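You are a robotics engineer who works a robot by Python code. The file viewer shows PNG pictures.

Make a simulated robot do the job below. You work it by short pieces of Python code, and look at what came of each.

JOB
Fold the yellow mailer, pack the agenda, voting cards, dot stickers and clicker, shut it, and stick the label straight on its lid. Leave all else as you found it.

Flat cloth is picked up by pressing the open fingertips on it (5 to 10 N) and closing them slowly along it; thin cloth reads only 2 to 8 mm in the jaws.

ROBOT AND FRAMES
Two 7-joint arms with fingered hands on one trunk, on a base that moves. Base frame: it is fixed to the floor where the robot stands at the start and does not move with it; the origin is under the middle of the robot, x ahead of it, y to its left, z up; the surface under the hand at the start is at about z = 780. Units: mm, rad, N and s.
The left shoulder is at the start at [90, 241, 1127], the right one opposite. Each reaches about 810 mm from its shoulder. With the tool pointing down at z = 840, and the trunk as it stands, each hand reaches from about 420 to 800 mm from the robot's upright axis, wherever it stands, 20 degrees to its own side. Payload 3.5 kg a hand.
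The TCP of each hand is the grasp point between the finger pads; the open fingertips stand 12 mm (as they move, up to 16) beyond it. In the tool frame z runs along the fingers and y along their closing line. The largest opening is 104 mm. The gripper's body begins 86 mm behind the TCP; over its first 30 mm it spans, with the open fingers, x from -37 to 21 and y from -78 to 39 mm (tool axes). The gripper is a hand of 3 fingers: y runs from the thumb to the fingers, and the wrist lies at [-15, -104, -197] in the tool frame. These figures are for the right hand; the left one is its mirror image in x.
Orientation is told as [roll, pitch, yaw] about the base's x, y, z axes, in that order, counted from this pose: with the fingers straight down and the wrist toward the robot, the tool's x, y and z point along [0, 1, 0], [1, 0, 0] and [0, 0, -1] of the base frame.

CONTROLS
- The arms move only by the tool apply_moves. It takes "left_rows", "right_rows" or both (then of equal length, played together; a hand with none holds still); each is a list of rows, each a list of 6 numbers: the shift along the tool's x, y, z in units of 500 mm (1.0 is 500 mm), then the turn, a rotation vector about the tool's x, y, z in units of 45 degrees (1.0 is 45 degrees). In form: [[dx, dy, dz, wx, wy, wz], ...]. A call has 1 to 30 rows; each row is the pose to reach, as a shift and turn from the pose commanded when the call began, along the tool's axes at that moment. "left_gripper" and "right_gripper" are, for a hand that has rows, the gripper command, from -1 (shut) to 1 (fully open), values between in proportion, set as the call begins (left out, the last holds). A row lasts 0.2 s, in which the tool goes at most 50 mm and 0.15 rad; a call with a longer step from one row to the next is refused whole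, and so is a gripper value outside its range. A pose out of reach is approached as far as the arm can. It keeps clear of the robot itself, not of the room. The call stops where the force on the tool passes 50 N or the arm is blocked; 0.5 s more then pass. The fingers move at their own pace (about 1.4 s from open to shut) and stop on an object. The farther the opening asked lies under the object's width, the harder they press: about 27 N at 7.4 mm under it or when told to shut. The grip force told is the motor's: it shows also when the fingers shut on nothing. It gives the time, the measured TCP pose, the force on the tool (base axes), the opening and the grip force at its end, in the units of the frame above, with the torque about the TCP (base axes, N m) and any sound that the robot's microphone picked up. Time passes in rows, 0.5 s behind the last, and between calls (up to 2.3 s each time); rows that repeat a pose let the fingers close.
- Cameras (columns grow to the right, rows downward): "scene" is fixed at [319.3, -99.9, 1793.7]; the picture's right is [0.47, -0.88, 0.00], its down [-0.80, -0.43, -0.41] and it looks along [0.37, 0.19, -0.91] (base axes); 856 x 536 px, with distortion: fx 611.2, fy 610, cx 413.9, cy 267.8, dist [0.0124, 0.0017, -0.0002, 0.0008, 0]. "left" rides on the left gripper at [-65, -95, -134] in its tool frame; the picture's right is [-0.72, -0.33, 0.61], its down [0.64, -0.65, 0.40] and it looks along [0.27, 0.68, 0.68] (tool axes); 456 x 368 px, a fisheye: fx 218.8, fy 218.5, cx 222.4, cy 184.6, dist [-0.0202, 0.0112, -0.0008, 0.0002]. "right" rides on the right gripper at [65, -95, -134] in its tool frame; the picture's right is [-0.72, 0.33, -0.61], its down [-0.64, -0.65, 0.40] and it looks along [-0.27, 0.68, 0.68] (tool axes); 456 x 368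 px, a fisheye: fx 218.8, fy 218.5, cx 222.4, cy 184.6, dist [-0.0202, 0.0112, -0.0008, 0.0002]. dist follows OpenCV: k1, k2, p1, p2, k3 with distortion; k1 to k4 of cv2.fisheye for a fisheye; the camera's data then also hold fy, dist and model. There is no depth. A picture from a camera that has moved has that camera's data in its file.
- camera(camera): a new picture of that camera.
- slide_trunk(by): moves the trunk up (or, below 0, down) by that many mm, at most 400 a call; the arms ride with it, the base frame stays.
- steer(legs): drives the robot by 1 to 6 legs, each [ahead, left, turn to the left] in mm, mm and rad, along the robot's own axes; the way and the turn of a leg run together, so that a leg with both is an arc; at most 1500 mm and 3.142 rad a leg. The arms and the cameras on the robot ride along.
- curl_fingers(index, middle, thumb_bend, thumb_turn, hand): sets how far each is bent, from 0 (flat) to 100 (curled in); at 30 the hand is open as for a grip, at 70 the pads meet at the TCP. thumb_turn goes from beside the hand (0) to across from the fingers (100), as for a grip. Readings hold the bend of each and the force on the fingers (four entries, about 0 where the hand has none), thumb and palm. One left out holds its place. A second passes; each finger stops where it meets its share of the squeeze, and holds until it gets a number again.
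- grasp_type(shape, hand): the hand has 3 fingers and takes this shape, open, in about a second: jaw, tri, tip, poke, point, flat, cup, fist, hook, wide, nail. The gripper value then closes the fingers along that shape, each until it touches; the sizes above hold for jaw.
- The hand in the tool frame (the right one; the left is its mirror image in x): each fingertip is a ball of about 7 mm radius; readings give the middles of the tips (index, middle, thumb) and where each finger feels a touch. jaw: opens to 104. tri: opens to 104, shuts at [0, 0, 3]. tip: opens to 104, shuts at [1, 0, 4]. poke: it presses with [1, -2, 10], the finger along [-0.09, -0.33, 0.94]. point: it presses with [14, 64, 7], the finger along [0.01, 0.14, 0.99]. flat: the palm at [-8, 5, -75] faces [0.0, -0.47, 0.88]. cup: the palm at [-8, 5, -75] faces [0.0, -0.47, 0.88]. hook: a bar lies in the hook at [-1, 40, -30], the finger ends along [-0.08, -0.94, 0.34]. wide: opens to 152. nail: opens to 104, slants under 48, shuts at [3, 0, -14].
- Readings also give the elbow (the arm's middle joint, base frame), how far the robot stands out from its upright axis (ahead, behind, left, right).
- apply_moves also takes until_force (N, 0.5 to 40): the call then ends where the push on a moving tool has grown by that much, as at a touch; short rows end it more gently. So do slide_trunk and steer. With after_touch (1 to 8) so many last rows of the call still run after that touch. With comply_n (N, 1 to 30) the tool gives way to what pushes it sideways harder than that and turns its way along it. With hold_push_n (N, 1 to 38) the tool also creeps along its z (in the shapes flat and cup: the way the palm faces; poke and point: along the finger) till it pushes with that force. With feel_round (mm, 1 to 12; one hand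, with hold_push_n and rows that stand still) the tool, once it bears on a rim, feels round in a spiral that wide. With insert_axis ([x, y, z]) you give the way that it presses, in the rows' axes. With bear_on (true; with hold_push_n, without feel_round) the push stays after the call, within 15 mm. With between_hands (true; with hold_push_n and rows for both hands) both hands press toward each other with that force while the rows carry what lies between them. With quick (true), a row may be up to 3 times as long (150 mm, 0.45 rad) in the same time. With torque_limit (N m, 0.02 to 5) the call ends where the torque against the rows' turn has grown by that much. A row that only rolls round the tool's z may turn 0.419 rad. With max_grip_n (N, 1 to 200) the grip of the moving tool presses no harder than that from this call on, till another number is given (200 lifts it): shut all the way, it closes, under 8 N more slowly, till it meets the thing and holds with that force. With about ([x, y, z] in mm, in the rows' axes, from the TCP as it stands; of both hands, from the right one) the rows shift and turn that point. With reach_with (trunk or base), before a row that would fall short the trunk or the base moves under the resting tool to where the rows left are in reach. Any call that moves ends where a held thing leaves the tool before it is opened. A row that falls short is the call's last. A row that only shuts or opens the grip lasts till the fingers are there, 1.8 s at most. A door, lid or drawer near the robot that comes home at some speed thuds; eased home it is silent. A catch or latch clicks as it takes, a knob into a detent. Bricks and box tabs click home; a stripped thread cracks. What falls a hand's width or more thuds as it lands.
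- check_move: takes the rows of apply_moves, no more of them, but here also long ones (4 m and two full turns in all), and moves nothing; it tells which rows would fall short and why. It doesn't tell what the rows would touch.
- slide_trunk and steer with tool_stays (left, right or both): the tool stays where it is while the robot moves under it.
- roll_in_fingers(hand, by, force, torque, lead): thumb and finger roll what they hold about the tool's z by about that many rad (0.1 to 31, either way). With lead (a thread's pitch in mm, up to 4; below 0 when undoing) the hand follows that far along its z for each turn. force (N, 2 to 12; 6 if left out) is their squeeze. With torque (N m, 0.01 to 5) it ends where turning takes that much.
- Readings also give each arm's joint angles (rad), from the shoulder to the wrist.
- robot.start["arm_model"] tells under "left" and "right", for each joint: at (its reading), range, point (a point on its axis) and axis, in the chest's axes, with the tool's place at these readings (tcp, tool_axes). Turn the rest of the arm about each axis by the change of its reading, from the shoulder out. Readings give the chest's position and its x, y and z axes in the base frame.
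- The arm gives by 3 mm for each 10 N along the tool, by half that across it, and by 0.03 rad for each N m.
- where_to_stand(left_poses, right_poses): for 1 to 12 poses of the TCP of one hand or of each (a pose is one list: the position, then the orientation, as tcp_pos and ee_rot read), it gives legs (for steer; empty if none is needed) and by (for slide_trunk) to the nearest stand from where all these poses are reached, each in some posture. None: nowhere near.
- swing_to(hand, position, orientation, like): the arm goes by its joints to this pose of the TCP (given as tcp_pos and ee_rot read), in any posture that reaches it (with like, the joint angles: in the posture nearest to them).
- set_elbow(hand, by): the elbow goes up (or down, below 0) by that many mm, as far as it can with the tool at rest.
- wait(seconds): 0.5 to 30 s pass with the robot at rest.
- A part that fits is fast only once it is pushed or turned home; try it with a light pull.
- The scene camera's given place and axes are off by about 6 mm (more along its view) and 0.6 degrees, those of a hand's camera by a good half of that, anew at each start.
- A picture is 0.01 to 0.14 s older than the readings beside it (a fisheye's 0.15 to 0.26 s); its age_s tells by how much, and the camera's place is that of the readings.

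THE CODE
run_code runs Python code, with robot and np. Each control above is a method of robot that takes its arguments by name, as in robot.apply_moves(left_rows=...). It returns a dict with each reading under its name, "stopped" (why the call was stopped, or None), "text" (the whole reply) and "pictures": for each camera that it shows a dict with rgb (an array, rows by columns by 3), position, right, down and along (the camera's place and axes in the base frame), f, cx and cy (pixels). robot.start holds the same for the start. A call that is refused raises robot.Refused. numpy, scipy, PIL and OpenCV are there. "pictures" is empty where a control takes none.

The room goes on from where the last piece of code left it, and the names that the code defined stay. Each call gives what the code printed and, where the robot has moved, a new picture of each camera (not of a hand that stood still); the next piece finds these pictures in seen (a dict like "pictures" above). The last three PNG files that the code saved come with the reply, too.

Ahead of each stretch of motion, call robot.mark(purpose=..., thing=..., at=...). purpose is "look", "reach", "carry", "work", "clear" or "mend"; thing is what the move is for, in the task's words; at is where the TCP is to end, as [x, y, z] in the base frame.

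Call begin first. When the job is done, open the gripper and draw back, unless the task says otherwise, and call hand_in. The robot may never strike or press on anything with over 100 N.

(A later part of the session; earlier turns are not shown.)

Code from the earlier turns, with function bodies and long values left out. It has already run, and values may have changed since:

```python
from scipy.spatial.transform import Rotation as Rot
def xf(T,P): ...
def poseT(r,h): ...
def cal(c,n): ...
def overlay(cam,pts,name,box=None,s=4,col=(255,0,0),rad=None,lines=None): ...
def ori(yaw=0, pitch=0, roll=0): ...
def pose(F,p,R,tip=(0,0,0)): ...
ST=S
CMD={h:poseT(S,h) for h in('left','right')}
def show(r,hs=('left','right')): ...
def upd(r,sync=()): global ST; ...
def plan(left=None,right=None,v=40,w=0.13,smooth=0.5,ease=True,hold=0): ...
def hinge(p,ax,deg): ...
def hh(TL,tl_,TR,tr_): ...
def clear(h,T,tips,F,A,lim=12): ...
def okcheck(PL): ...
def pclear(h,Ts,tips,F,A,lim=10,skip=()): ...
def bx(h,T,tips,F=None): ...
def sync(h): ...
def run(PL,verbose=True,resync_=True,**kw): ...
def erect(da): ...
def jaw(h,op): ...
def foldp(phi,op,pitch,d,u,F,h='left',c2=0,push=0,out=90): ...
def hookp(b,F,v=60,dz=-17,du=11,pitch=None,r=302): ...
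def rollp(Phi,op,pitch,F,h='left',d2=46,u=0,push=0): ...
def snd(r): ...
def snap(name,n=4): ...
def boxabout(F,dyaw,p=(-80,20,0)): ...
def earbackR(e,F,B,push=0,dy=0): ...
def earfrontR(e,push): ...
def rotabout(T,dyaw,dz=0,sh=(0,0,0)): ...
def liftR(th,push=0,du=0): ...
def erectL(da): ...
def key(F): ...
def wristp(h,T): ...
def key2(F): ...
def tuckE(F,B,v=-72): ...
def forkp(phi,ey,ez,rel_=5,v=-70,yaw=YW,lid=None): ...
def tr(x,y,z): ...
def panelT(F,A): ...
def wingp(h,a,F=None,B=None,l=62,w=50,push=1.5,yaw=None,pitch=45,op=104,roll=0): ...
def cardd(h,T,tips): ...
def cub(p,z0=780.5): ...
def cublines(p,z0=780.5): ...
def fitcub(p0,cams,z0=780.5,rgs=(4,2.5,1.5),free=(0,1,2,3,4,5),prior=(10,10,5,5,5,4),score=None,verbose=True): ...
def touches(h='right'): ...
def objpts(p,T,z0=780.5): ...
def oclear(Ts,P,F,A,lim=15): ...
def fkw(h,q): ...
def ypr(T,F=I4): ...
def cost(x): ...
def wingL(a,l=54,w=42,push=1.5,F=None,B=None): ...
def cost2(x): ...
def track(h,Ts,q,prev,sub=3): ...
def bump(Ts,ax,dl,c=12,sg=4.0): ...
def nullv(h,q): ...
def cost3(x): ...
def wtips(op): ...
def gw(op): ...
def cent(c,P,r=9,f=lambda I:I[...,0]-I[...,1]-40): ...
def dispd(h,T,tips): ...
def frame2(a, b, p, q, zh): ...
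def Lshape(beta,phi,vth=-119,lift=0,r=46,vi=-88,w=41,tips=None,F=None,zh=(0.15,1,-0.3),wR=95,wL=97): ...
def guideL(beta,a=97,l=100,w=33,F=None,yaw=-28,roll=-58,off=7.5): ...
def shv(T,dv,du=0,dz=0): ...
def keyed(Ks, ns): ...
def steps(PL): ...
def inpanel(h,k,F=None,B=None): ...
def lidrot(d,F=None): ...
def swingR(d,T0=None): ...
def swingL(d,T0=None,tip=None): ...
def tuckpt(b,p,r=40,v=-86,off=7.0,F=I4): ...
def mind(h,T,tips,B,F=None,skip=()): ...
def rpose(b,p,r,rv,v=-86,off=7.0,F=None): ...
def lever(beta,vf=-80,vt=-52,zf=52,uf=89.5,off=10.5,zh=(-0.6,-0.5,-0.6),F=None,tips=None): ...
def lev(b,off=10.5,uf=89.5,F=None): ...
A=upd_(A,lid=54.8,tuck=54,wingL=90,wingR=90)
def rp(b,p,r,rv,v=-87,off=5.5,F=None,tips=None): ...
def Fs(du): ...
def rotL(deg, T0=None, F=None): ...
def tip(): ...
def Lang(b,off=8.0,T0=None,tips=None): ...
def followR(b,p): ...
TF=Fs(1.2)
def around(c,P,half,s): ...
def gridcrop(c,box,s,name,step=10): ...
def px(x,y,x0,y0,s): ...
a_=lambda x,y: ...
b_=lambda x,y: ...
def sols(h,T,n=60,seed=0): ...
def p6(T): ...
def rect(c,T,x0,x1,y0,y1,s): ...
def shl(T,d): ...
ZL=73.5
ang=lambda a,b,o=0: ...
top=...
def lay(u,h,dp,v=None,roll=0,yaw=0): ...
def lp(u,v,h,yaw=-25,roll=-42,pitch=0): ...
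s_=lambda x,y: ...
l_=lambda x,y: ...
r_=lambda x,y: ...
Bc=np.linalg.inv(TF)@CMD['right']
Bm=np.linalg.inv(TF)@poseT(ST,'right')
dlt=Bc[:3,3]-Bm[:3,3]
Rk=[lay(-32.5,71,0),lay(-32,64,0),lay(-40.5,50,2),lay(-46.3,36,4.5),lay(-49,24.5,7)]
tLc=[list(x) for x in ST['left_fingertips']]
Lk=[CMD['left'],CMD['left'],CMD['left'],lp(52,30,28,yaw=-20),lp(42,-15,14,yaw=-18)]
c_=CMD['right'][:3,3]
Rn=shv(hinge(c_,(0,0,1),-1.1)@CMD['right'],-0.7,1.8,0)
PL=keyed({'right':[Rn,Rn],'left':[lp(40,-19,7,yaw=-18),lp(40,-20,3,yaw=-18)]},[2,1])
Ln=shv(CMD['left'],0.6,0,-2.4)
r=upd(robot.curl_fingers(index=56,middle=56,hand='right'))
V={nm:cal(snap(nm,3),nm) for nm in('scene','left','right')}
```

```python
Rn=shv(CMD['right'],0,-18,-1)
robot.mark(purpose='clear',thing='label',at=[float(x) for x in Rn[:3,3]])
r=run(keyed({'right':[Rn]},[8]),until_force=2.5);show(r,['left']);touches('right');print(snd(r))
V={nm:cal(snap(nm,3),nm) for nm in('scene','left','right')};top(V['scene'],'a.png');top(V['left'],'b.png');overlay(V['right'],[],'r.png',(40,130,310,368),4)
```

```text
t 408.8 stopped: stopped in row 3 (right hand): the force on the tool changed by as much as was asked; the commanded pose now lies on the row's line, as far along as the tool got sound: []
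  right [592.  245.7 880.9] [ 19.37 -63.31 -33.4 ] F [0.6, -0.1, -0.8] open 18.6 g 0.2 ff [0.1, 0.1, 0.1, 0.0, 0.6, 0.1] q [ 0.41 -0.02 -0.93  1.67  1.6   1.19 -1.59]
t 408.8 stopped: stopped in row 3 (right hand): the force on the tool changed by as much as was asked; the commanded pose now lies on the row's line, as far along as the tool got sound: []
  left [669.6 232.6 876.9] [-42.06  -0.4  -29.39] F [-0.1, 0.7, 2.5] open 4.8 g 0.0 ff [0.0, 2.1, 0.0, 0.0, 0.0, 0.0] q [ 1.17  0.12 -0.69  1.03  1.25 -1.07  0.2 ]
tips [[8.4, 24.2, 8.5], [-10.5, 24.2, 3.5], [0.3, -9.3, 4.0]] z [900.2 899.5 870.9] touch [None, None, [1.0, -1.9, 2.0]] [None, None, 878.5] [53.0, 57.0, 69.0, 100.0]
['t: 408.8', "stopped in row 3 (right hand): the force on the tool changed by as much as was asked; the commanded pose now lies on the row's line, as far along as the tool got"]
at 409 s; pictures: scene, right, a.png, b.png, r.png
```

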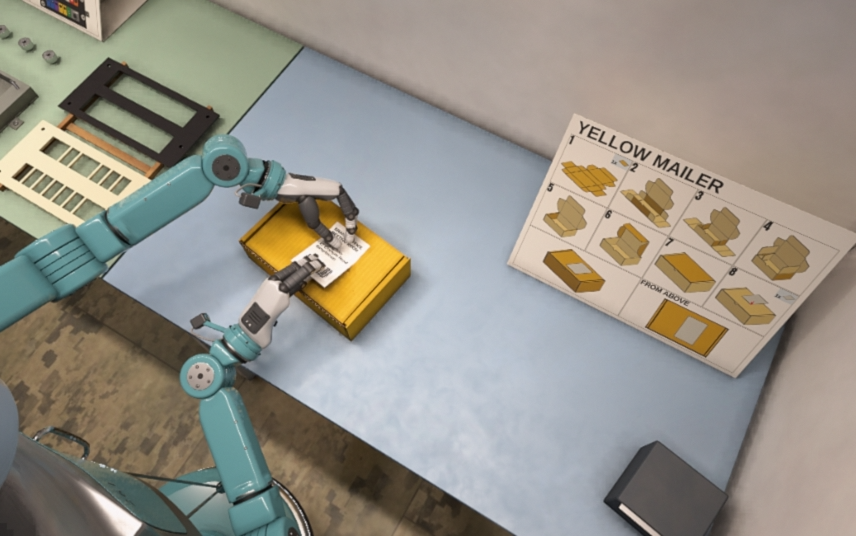

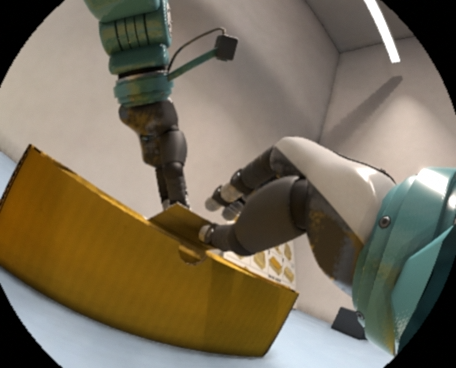

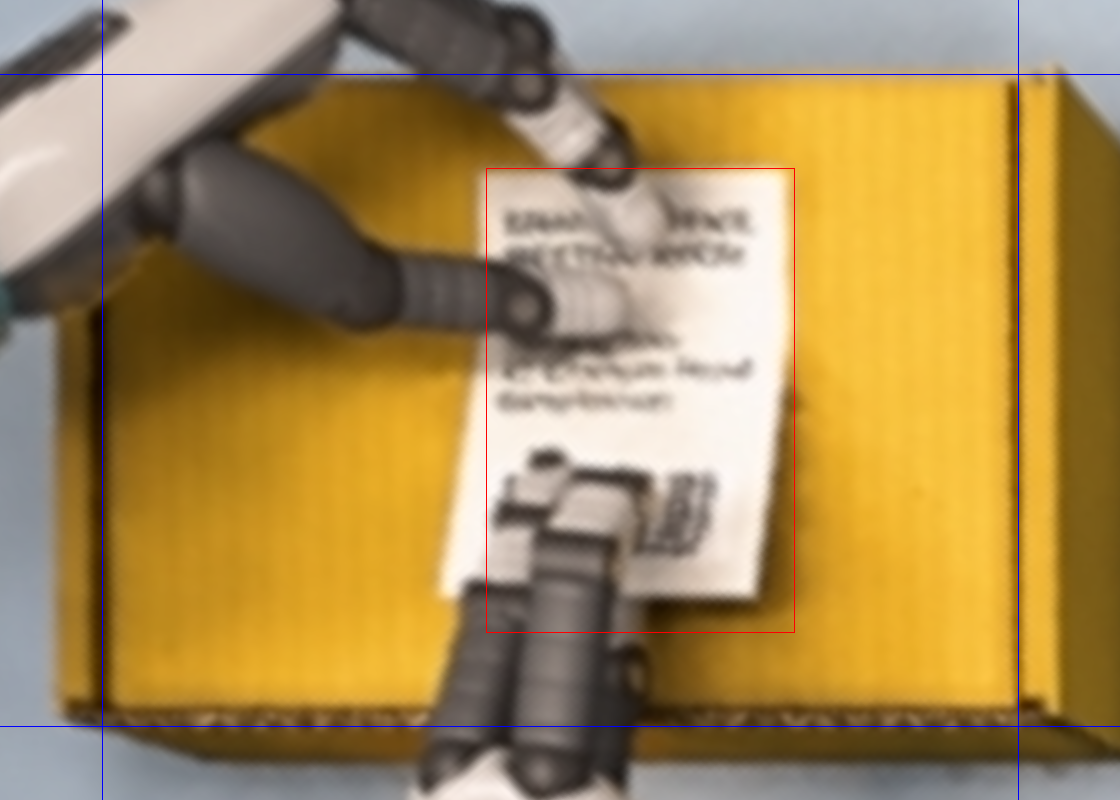

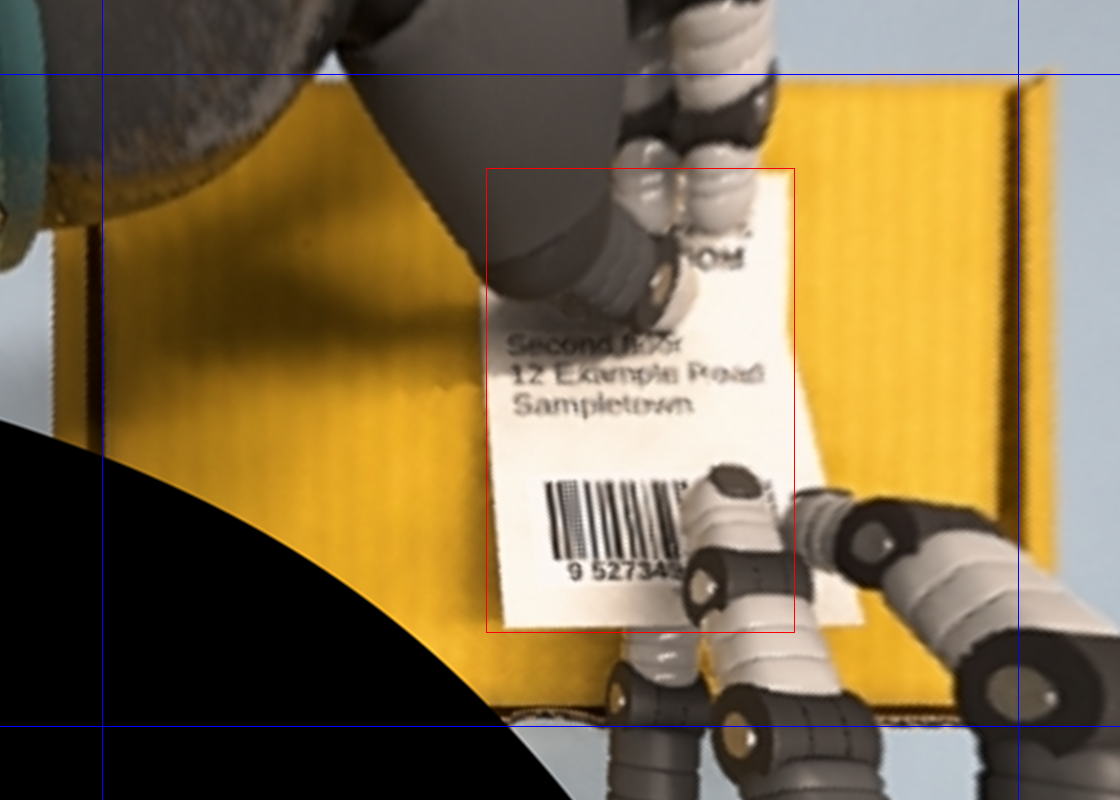

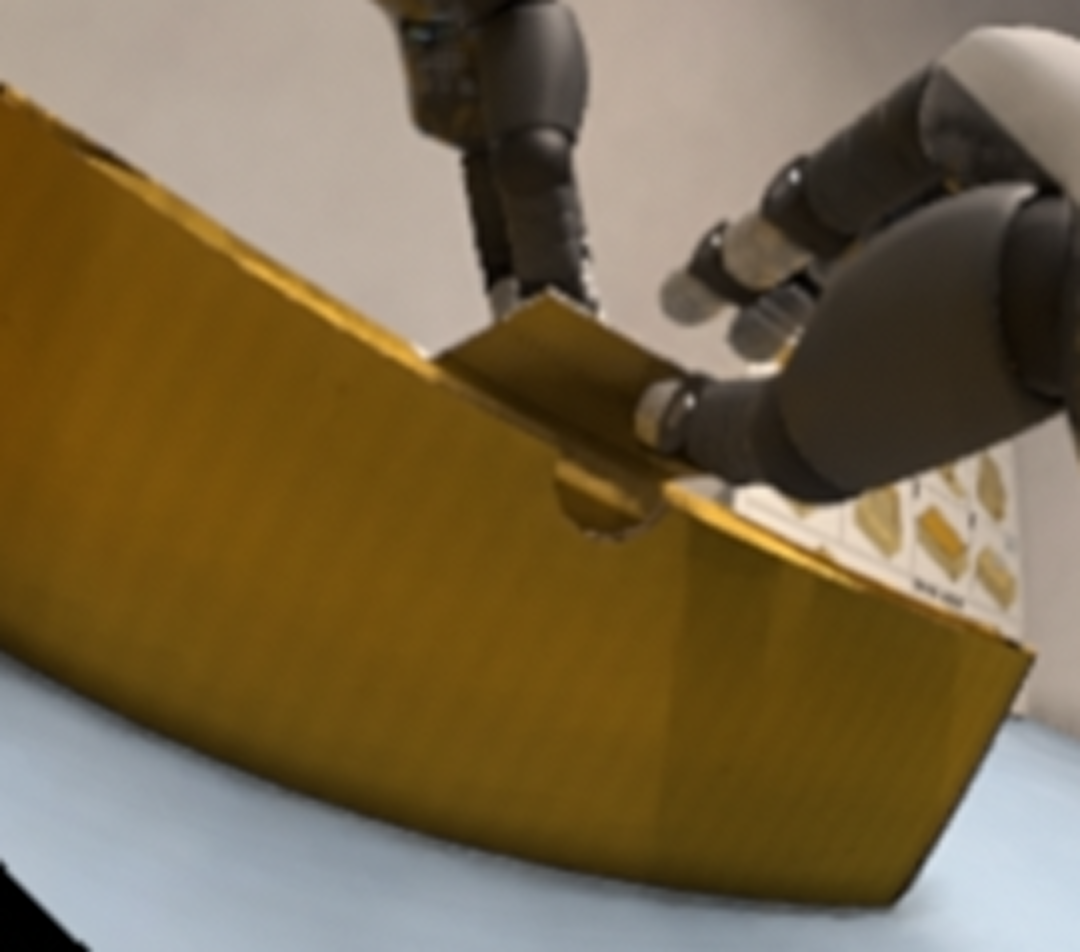

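```python
sync('left');sync('right')
def up(u,v,h,yaw=-45,pitch=-1.5): return pose(TF,[u,v,ZL+14.5+h],ori(yaw,pitch,0))
tRo=[list(x) for x in ST['right_fingertips']]
W=[shv(CMD['left'],0,0,7),up(41,-19,9),up(41,-20,2)]
PL=plan(left=W,v=12,w=0.13,smooth=0.5);print(steps(PL),len(PL['left']),bx('left',up(41,-20,0),tLc),min((hh(a,tLc,CMD['right'],tRo) for a in PL['left']),key=lambda x:x[2]),[round(xf(T,np.array(tLc))[:,2].min()-857.3,1) for T in PL['left']])
if okcheck(PL):
    robot.mark(purpose='work',thing='label',at=[float(x) for x in up(41,-20,0)[:3,3]])
    r=run(PL);touches('left');touches('right')
    V={nm:cal(snap(nm,3),nm) for nm in('scene','right')};top(V['scene'],'b.png')
    r=run({'left':[CMD['left']]*8},hold_push_n=15,bear_on=True);touches('left');touches('right');print(snd(r))
    V={nm:cal(snap(nm,3),nm) for nm in('scene','right')};top(V['scene'],'a.png');overlay(V['right'],[],'r.png',(40,130,310,368),4)
```

```text
{'left': [4.15, 0.13]} 9 [[44.0, -31.0, 84.0], [56.0, -20.0, 84.0], [33.0, -12.0, 85.0]] ('thumb', 'index', 33) [np.float64(12.9), np.float64(16.0), np.float64(16.5), np.float64(16.9), np.float64(17.3), np.float64(17.6), np.float64(17.9), np.float64(15.3), np.float64(11.3)]
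left 9 every row is in reach
t 410.9 stopped: None sound: []
  left [682.9 231.2 872.9] [ -0.11   1.78 -56.55] F [0.9, -0.2, 0.4] open 5.5 g 0.2 ff [0.1, 0.0, 0.1, 0.0, 0.0, 0.0] q [ 1.4   0.01 -0.96  0.93  1.03 -1.18 -0.22]
tips [[-6.2, 10.0, 3.7], [10.5, 10.1, 4.1], [-0.3, -11.3, 3.2]] z [868.9 868.5 870.1] touch [None, None, None] [None, None, None] [68.0, 68.0, 68.0, 100.0]
tips [[7.4, 24.6, 8.5], [-10.5, 24.2, 3.5], [0.3, -9.3, 4.0]] z [900.3 899.4 870.8] touch [None, None, [0.3, -1.2, 1.6]] [None, None, 879.1] [52.0, 57.0, 69.0, 100.0]
t 413.0 stopped: None sound: []
  left [683.9 230.5 869.1] [ -0.06   0.86 -56.72] F [2.2, -1.1, 11.9] open 6.2 g 3.6 ff [7.6, 4.3, 0.0, 0.0, 0.5, 0.1] q [ 1.39  0.01 -0.96  0.93  1.03 -1.16 -0.23]
tips [[-6.1, 8.0, 2.9], [10.6, 9.5, 3.1], [-0.1, -8.6, 3.2]] z [866.1 865.8 866. ] touch [[-6.4, 8.9, 11.2], [9.7, 7.1, 11.3], [-4.0, -12.2, 12.4]] [857.8, 857.7, 856.9] [70.0, 69.0, 68.0, 100.0]
tips [[7.4, 24.6, 8.5], [-10.5, 24.2, 3.5], [0.3, -9.3, 4.0]] z [900.8 899.9 871.3] touch [None, None, [1.5, -1.6, 3.7]] [None, None, 878.5] [52.0, 57.0, 69.0, 100.0]
['t: 413.0']
at 413 s; pictures: scene, left, b.png, a.png, r.png
```

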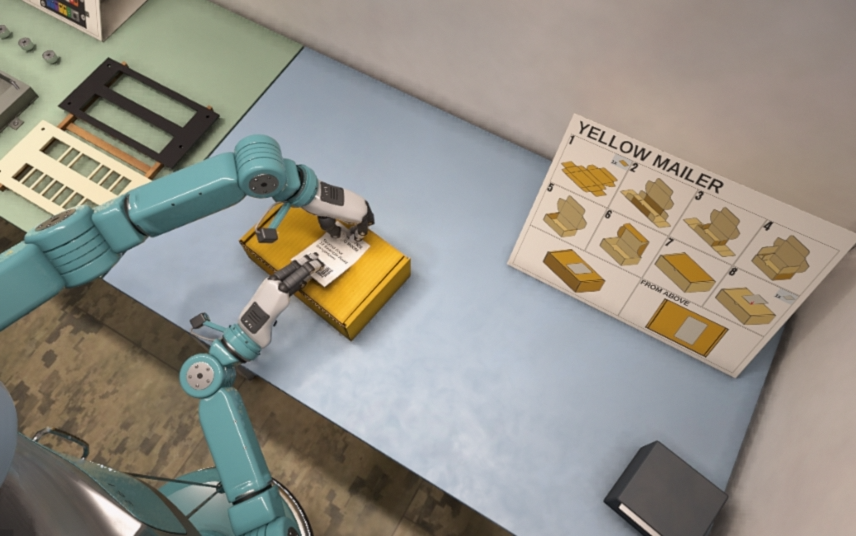

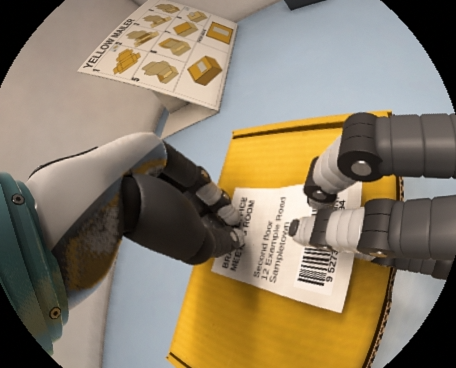

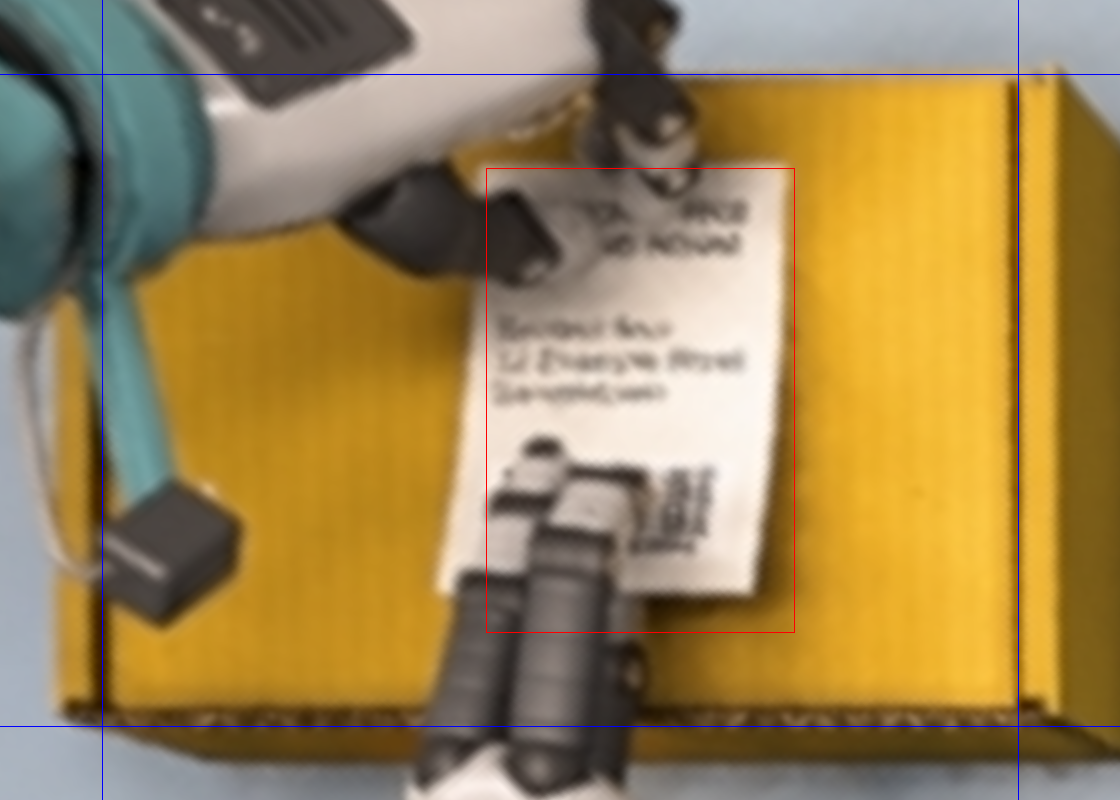

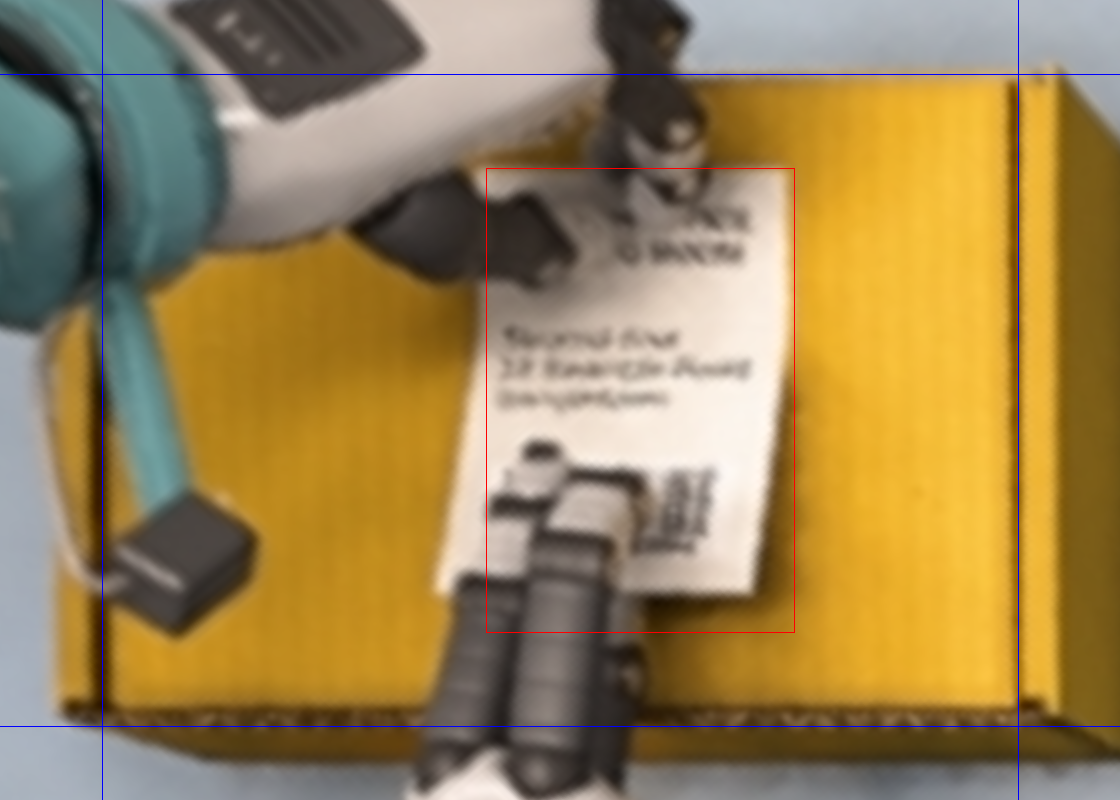

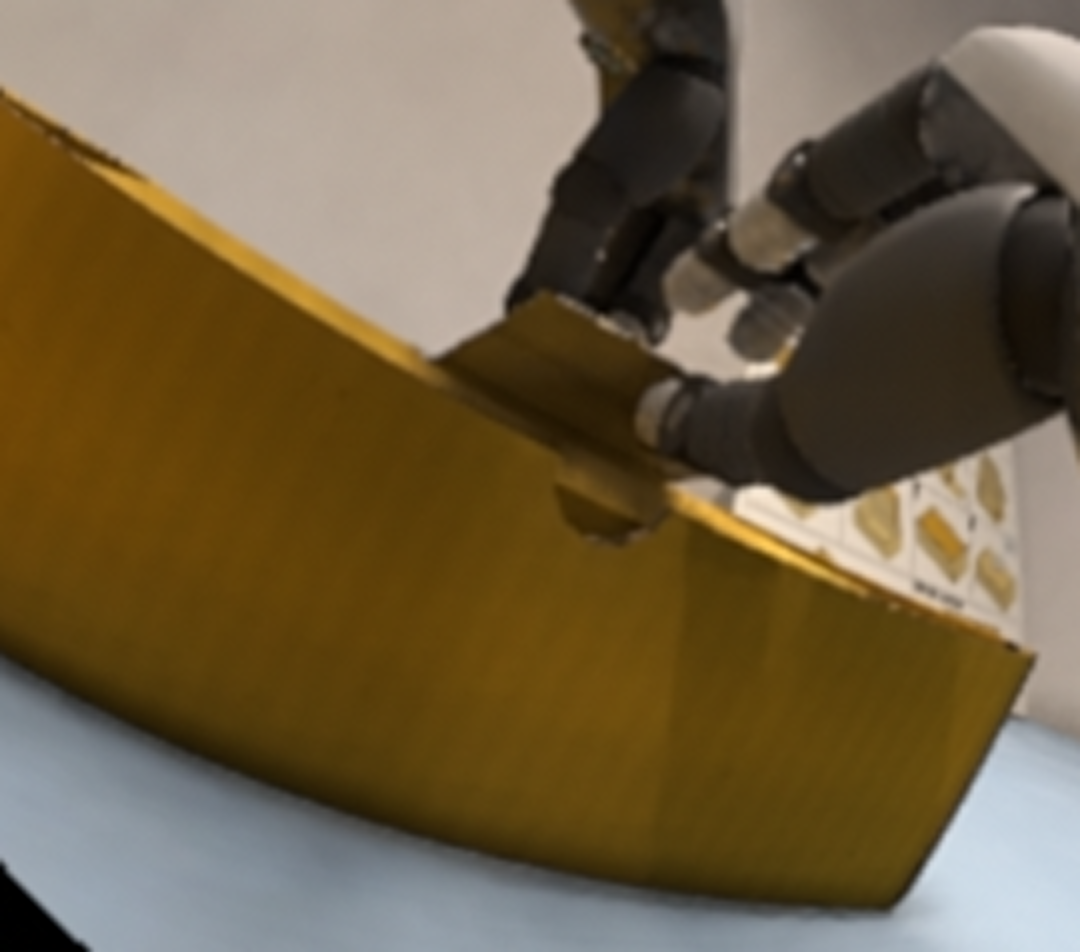

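```python
Rn=shv(CMD['right'],0,-14,-1)
robot.mark(purpose='clear',thing='label',at=[float(x) for x in Rn[:3,3]])
r=run(keyed({'right':[Rn]},[10]),until_force=7);show(r,['left']);touches('right');print(snd(r))
V={nm:cal(snap(nm,3),nm) for nm in('scene','left','right')};top(V['scene'],'a.png');top(V['left'],'b.png');overlay(V['right'],[],'r.png',(40,130,310,368),4)
```

```text
t 413.7 stopped: stopped in row 2 (left hand): the held thing left the tool; the commanded pose is now the measured one sound: []
  right [592.5 246.  881.4] [ 19.48 -63.37 -33.4 ] F [1.2, 0.2, -0.5] open 20.5 g 0.1 ff [0.1, 0.0, 0.0, 0.0, 0.3, 0.1] q [ 0.41 -0.02 -0.93  1.66  1.6   1.19 -1.58]
t 413.7 stopped: stopped in row 2 (left hand): the held thing left the tool; the commanded pose is now the measured one sound: []
  left [683.8 230.1 869.2] [ -0.17   0.8  -56.72] F [0.4, 1.2, 17.2] open 5.4 g 0.0 ff [8.3, 5.2, 0.1, 0.1, 2.6, 0.0] q [ 1.39  0.01 -0.96  0.93  1.03 -1.16 -0.23]
tips [[7.4, 24.6, 8.5], [-10.5, 24.2, 3.5], [0.3, -9.3, 4.0]] z [900.9 900.  871.4] touch [None, None, [0.4, -0.8, 2.7]] [None, None, 879.6] [52.0, 57.0, 69.0, 100.0]
['t: 413.7', 'stopped in row 2 (left hand): the held thing left the tool; the commanded pose is now the measured one']
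at 414 s; pictures: scene, a.png, b.png, r.png
```

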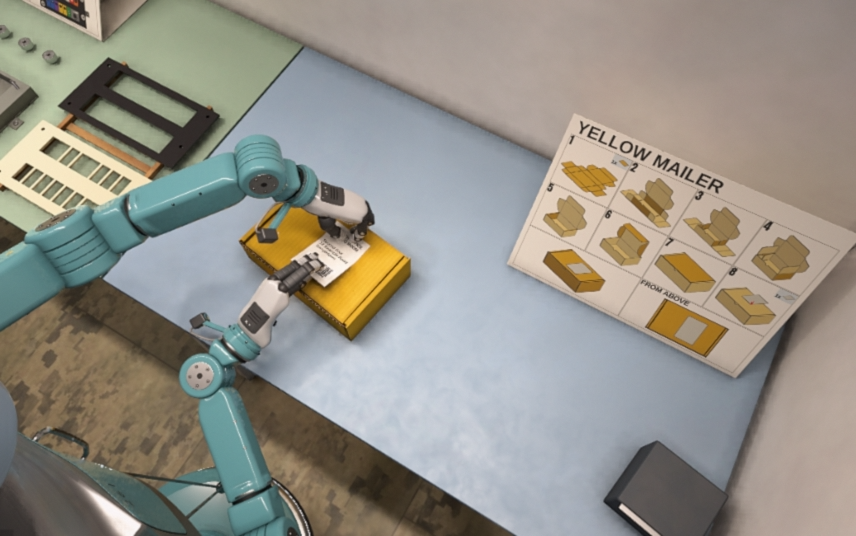

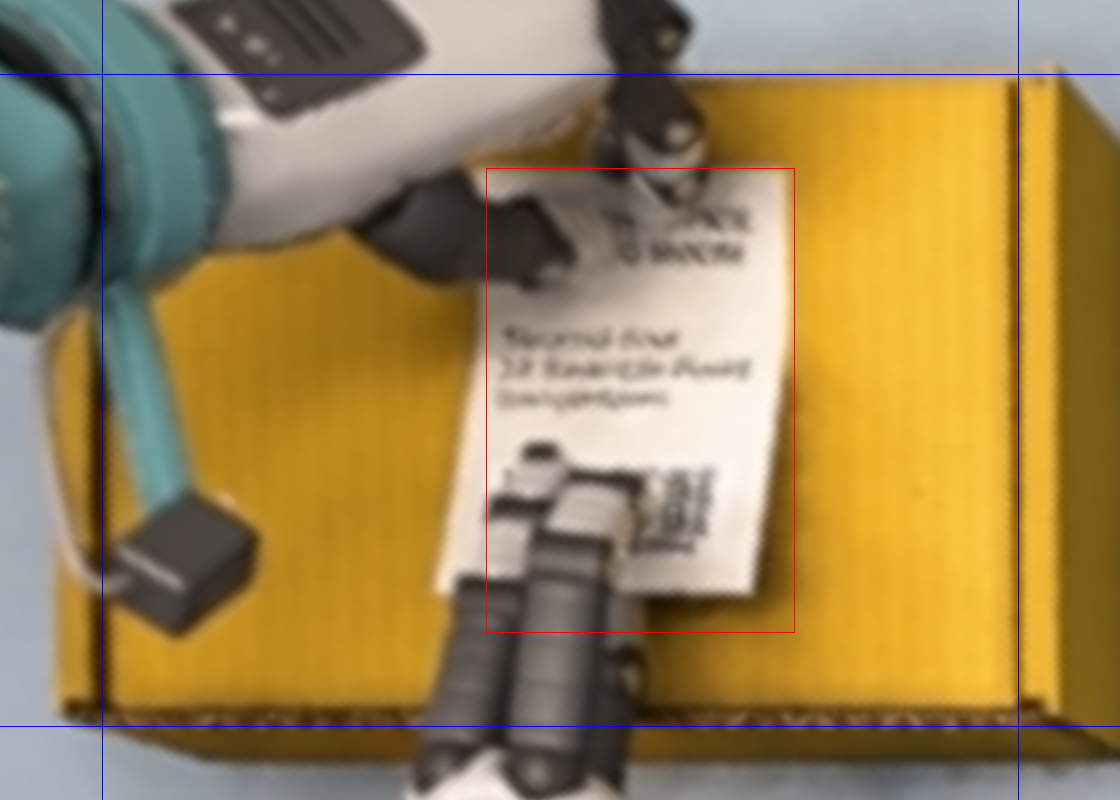

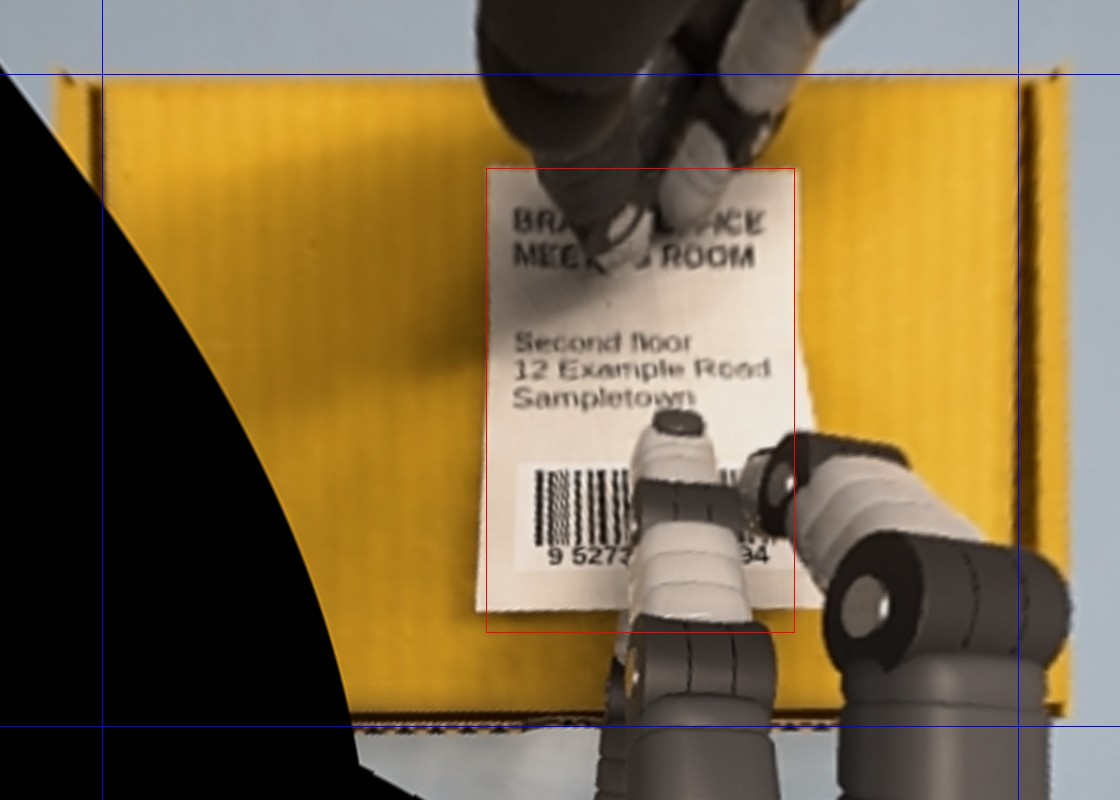

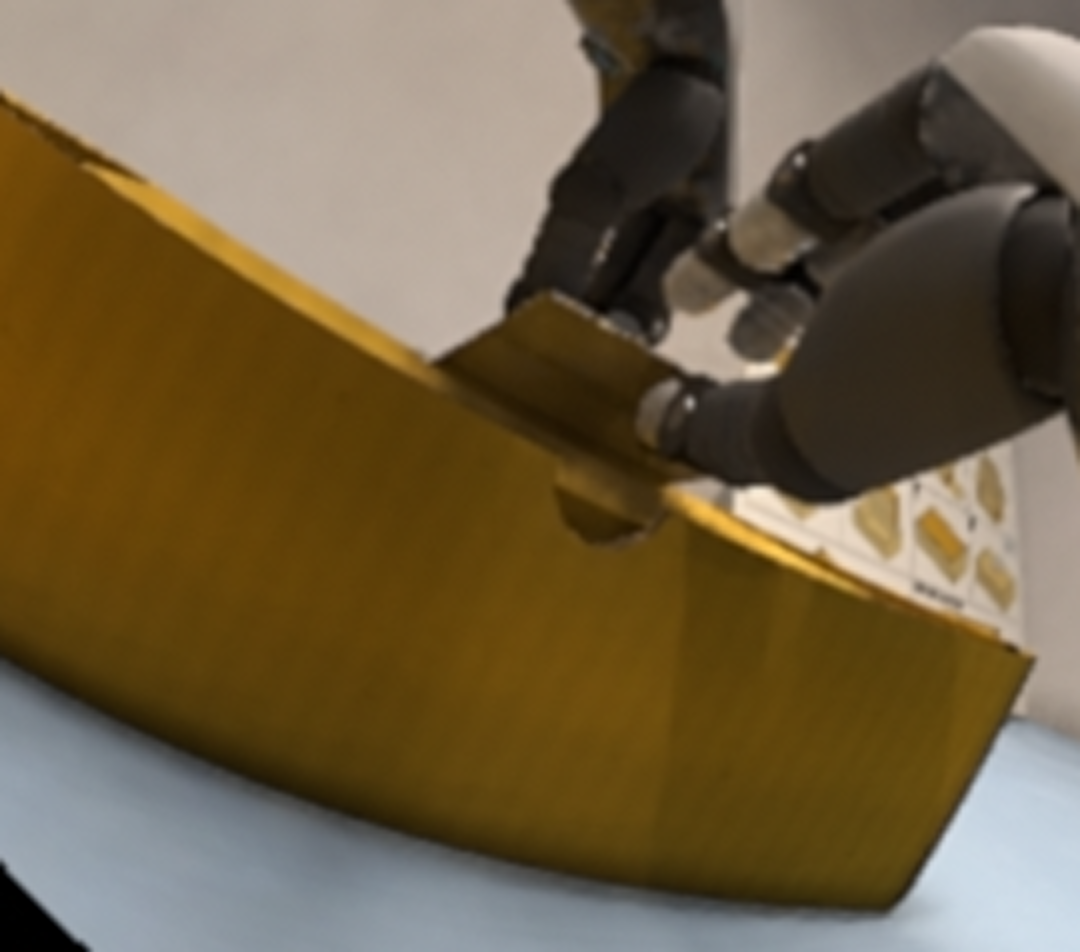

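```python
Rn=shv(CMD['right'],0,-14,-1)
robot.mark(purpose='clear',thing='label',at=[float(x) for x in Rn[:3,3]])
r=run(keyed({'right':[Rn]},[10]),until_force=7);show(r,['left']);touches('right');print(snd(r))
V={nm:cal(snap(nm,3),nm) for nm in('scene','left','right')};top(V['scene'],'a.png');top(V['left'],'b.png');overlay(V['right'],[],'r.png',(40,130,310,368),4)
```

```text
t 417.1 stopped: None sound: []
  right [578.7 248.7 880.4] [ 19.48 -63.37 -33.35] F [-0.1, 0.3, 0.1] open 29.1 g 0.1 ff [0.0, 0.0, 0.0, 0.0, 0.1, 0.0] q [ 0.38 -0.02 -0.95  1.69  1.58  1.21 -1.59]
t 417.1 stopped: None sound: []
  left [682.8 229.5 869.2] [ -0.17   0.8  -56.72] F [-1.8, 1.7, 15.4] open 6.8 g 0.0 ff [10.7, 5.0, 0.0, 0.0, 0.0, 0.1] q [ 1.39  0.01 -0.96  0.94  1.03 -1.16 -0.23]
tips [[5.5, 34.6, 6.8], [-11.0, 24.8, 4.6], [0.3, -9.3, 4.0]] z [909.3 899.  870.4] touch [None, None, None] [None, None, None] [46.0, 56.0, 70.0, 100.0]
['t: 417.1']
at 417 s; pictures: scene, right, a.png, b.png, r.png
```

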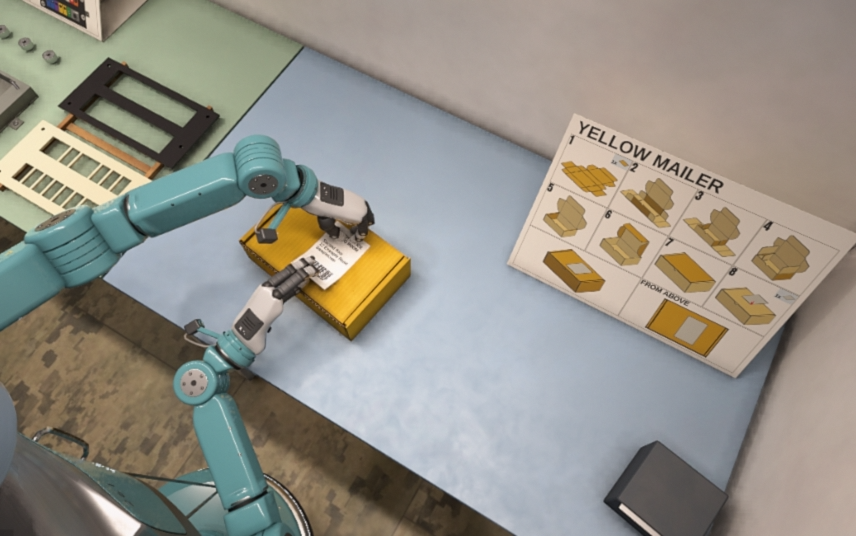

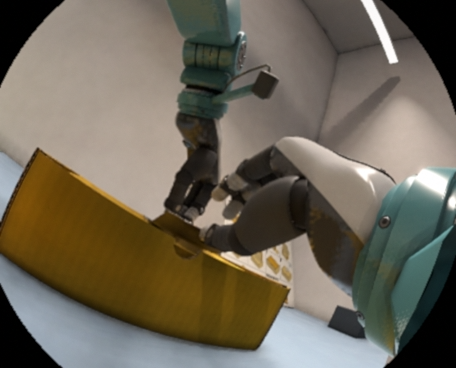

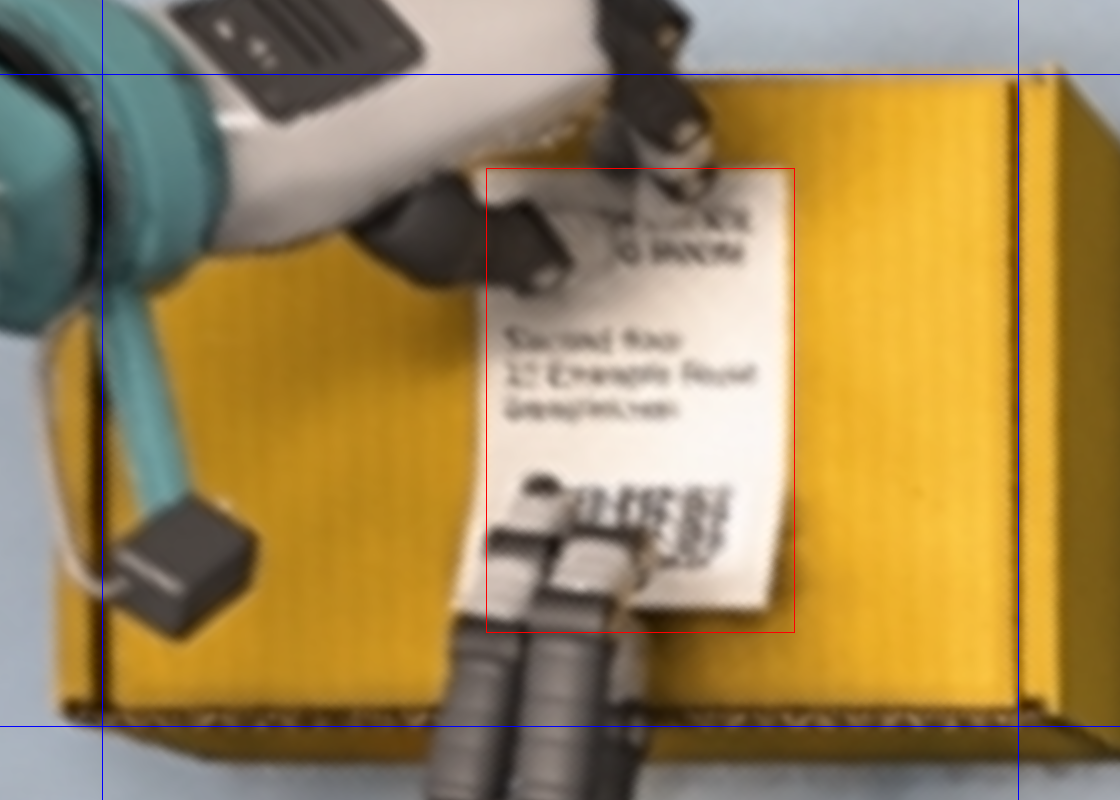

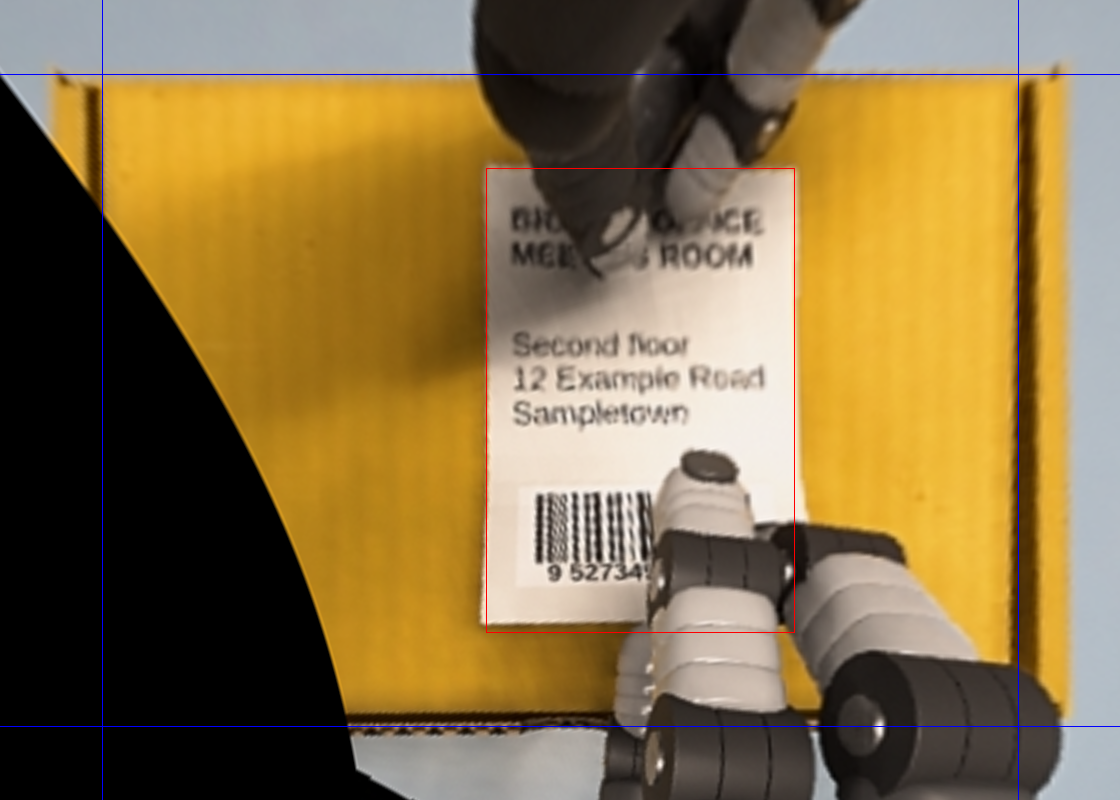

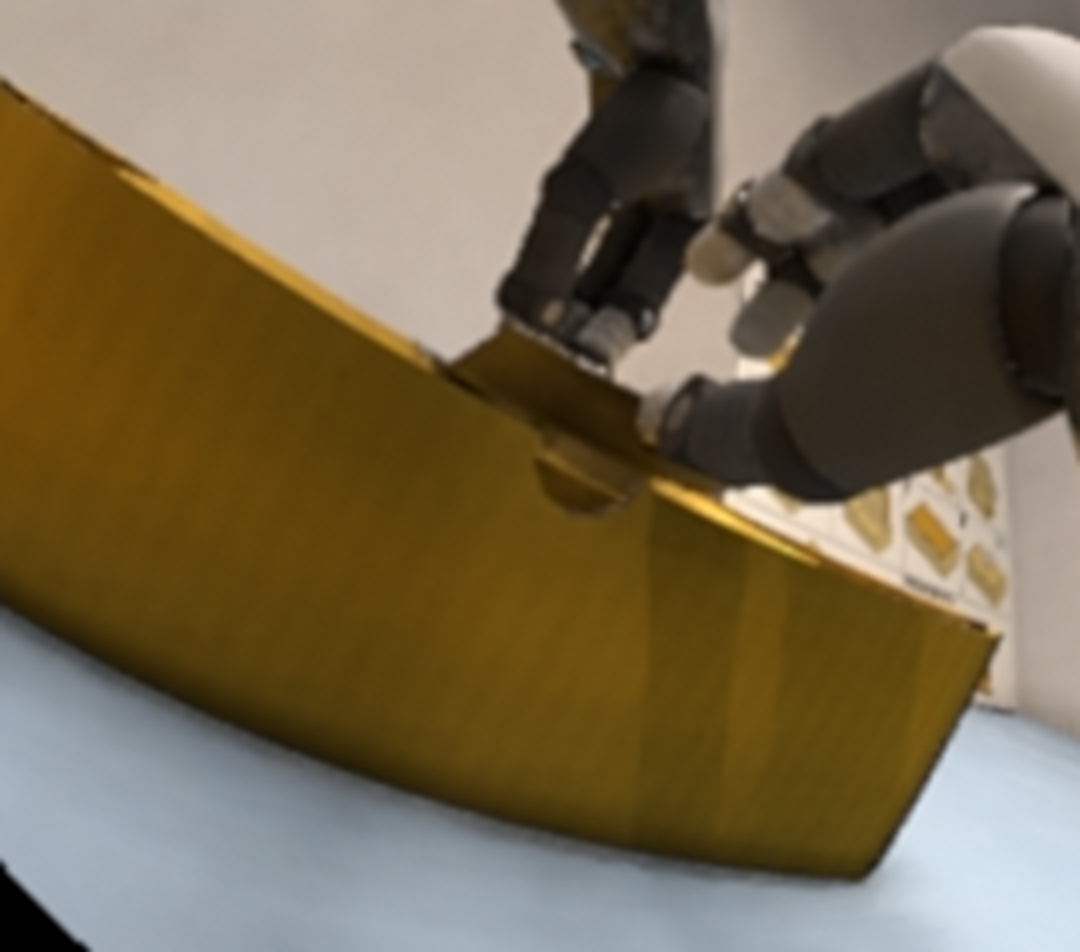

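```python
sync('left');sync('right')
Rb=shv(CMD['right'],-70,-70,14)
WL=[shv(CMD['left'],0,0,10),up(14,-20,8),up(0,-20,3)]
PL=plan(left=WL,right=[shv(CMD['right'],-5,-30,3),Rb],v=14,smooth=0.5);print(steps(PL),len(PL['left']),min((hh(a,tLc,b,tRo) for a,b in zip(PL['left'],PL['right'])),key=lambda x:x[2]),hh(up(-42,-20,0),tLc,Rb,tRo),pclear('right',PL['right'][1:],tRo,TF,A,12))
if okcheck(PL):
    robot.mark(purpose='work',thing='label',at=[float(x) for x in up(0,-20,0)[:3,3]])
    r=run(PL);touches('left')
    V={nm:cal(snap(nm,2),nm) for nm in('scene',)};top(V['scene'],'b.png')
    r=run({'left':[CMD['left']]*8},hold_push_n=15);touches('left');print(snd(r))
    V={nm:cal(snap(nm,3),nm) for nm in('scene','right','left')};top(V['scene'],'a.png');overlay(V['right'],[],'r.png',(40,130,310,368),4)
```

```text
{'left': [6.54, 0.0], 'right': [13.46, 0.0]} 9 ('thumb1', 'index', 50) ('thumb1', 'index', 76) {}
left 9 every row is in reach
right 9 every row is in reach
t 419.9 stopped: None sound: []
  left [642.9 238.6 874.4] [ -0.29   1.55 -56.44] F [-0.6, 0.7, 0.0] open 6.2 g 0.1 ff [0.0, 0.1, 0.0, 0.1, 0.1, 0.0] q [ 1.32  0.12 -0.97  1.25  0.98 -1.26 -0.05]
  right [496.3 193.5 894. ] [ 19.48 -63.48 -33.46] F [0.6, 0.5, 0.5] open 28.5 g 0.1 ff [0.1, 0.0, 0.1, 0.0, 0.0, 0.0] q [ 0.16  0.2  -0.99  2.08  1.54  1.25 -1.69]
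tips [[-5.6, 9.9, 3.7], [11.0, 9.6, 3.7], [0.0, -11.2, 3.1]] z [870.5 870.4 871.6] touch [None, None, None] [None, None, None] [68.0, 68.0, 68.0, 100.0]
t 422.0 stopped: None sound: []
  left [642.6 236.7 867.9] [ -0.06   0.63 -56.44] F [1.0, -0.3, 14.2] open 6.0 g 0.0 ff [7.5, 6.2, 0.0, 0.0, 0.1, 0.1] q [ 1.3   0.12 -0.97  1.25  0.97 -1.24 -0.06]
tips [[-6.6, 8.8, 3.8], [11.0, 9.6, 3.7], [0.5, -12.1, 3.7]] z [864.  864.1 864.3] touch [[-7.2, 10.7, 11.9], [11.6, 6.6, 10.8], None] [855.9, 857.0, None] [69.0, 68.0, 67.0, 100.0]
['t: 422.0']
at 422 s; pictures: scene, right, left, b.png, a.png, r.png
```

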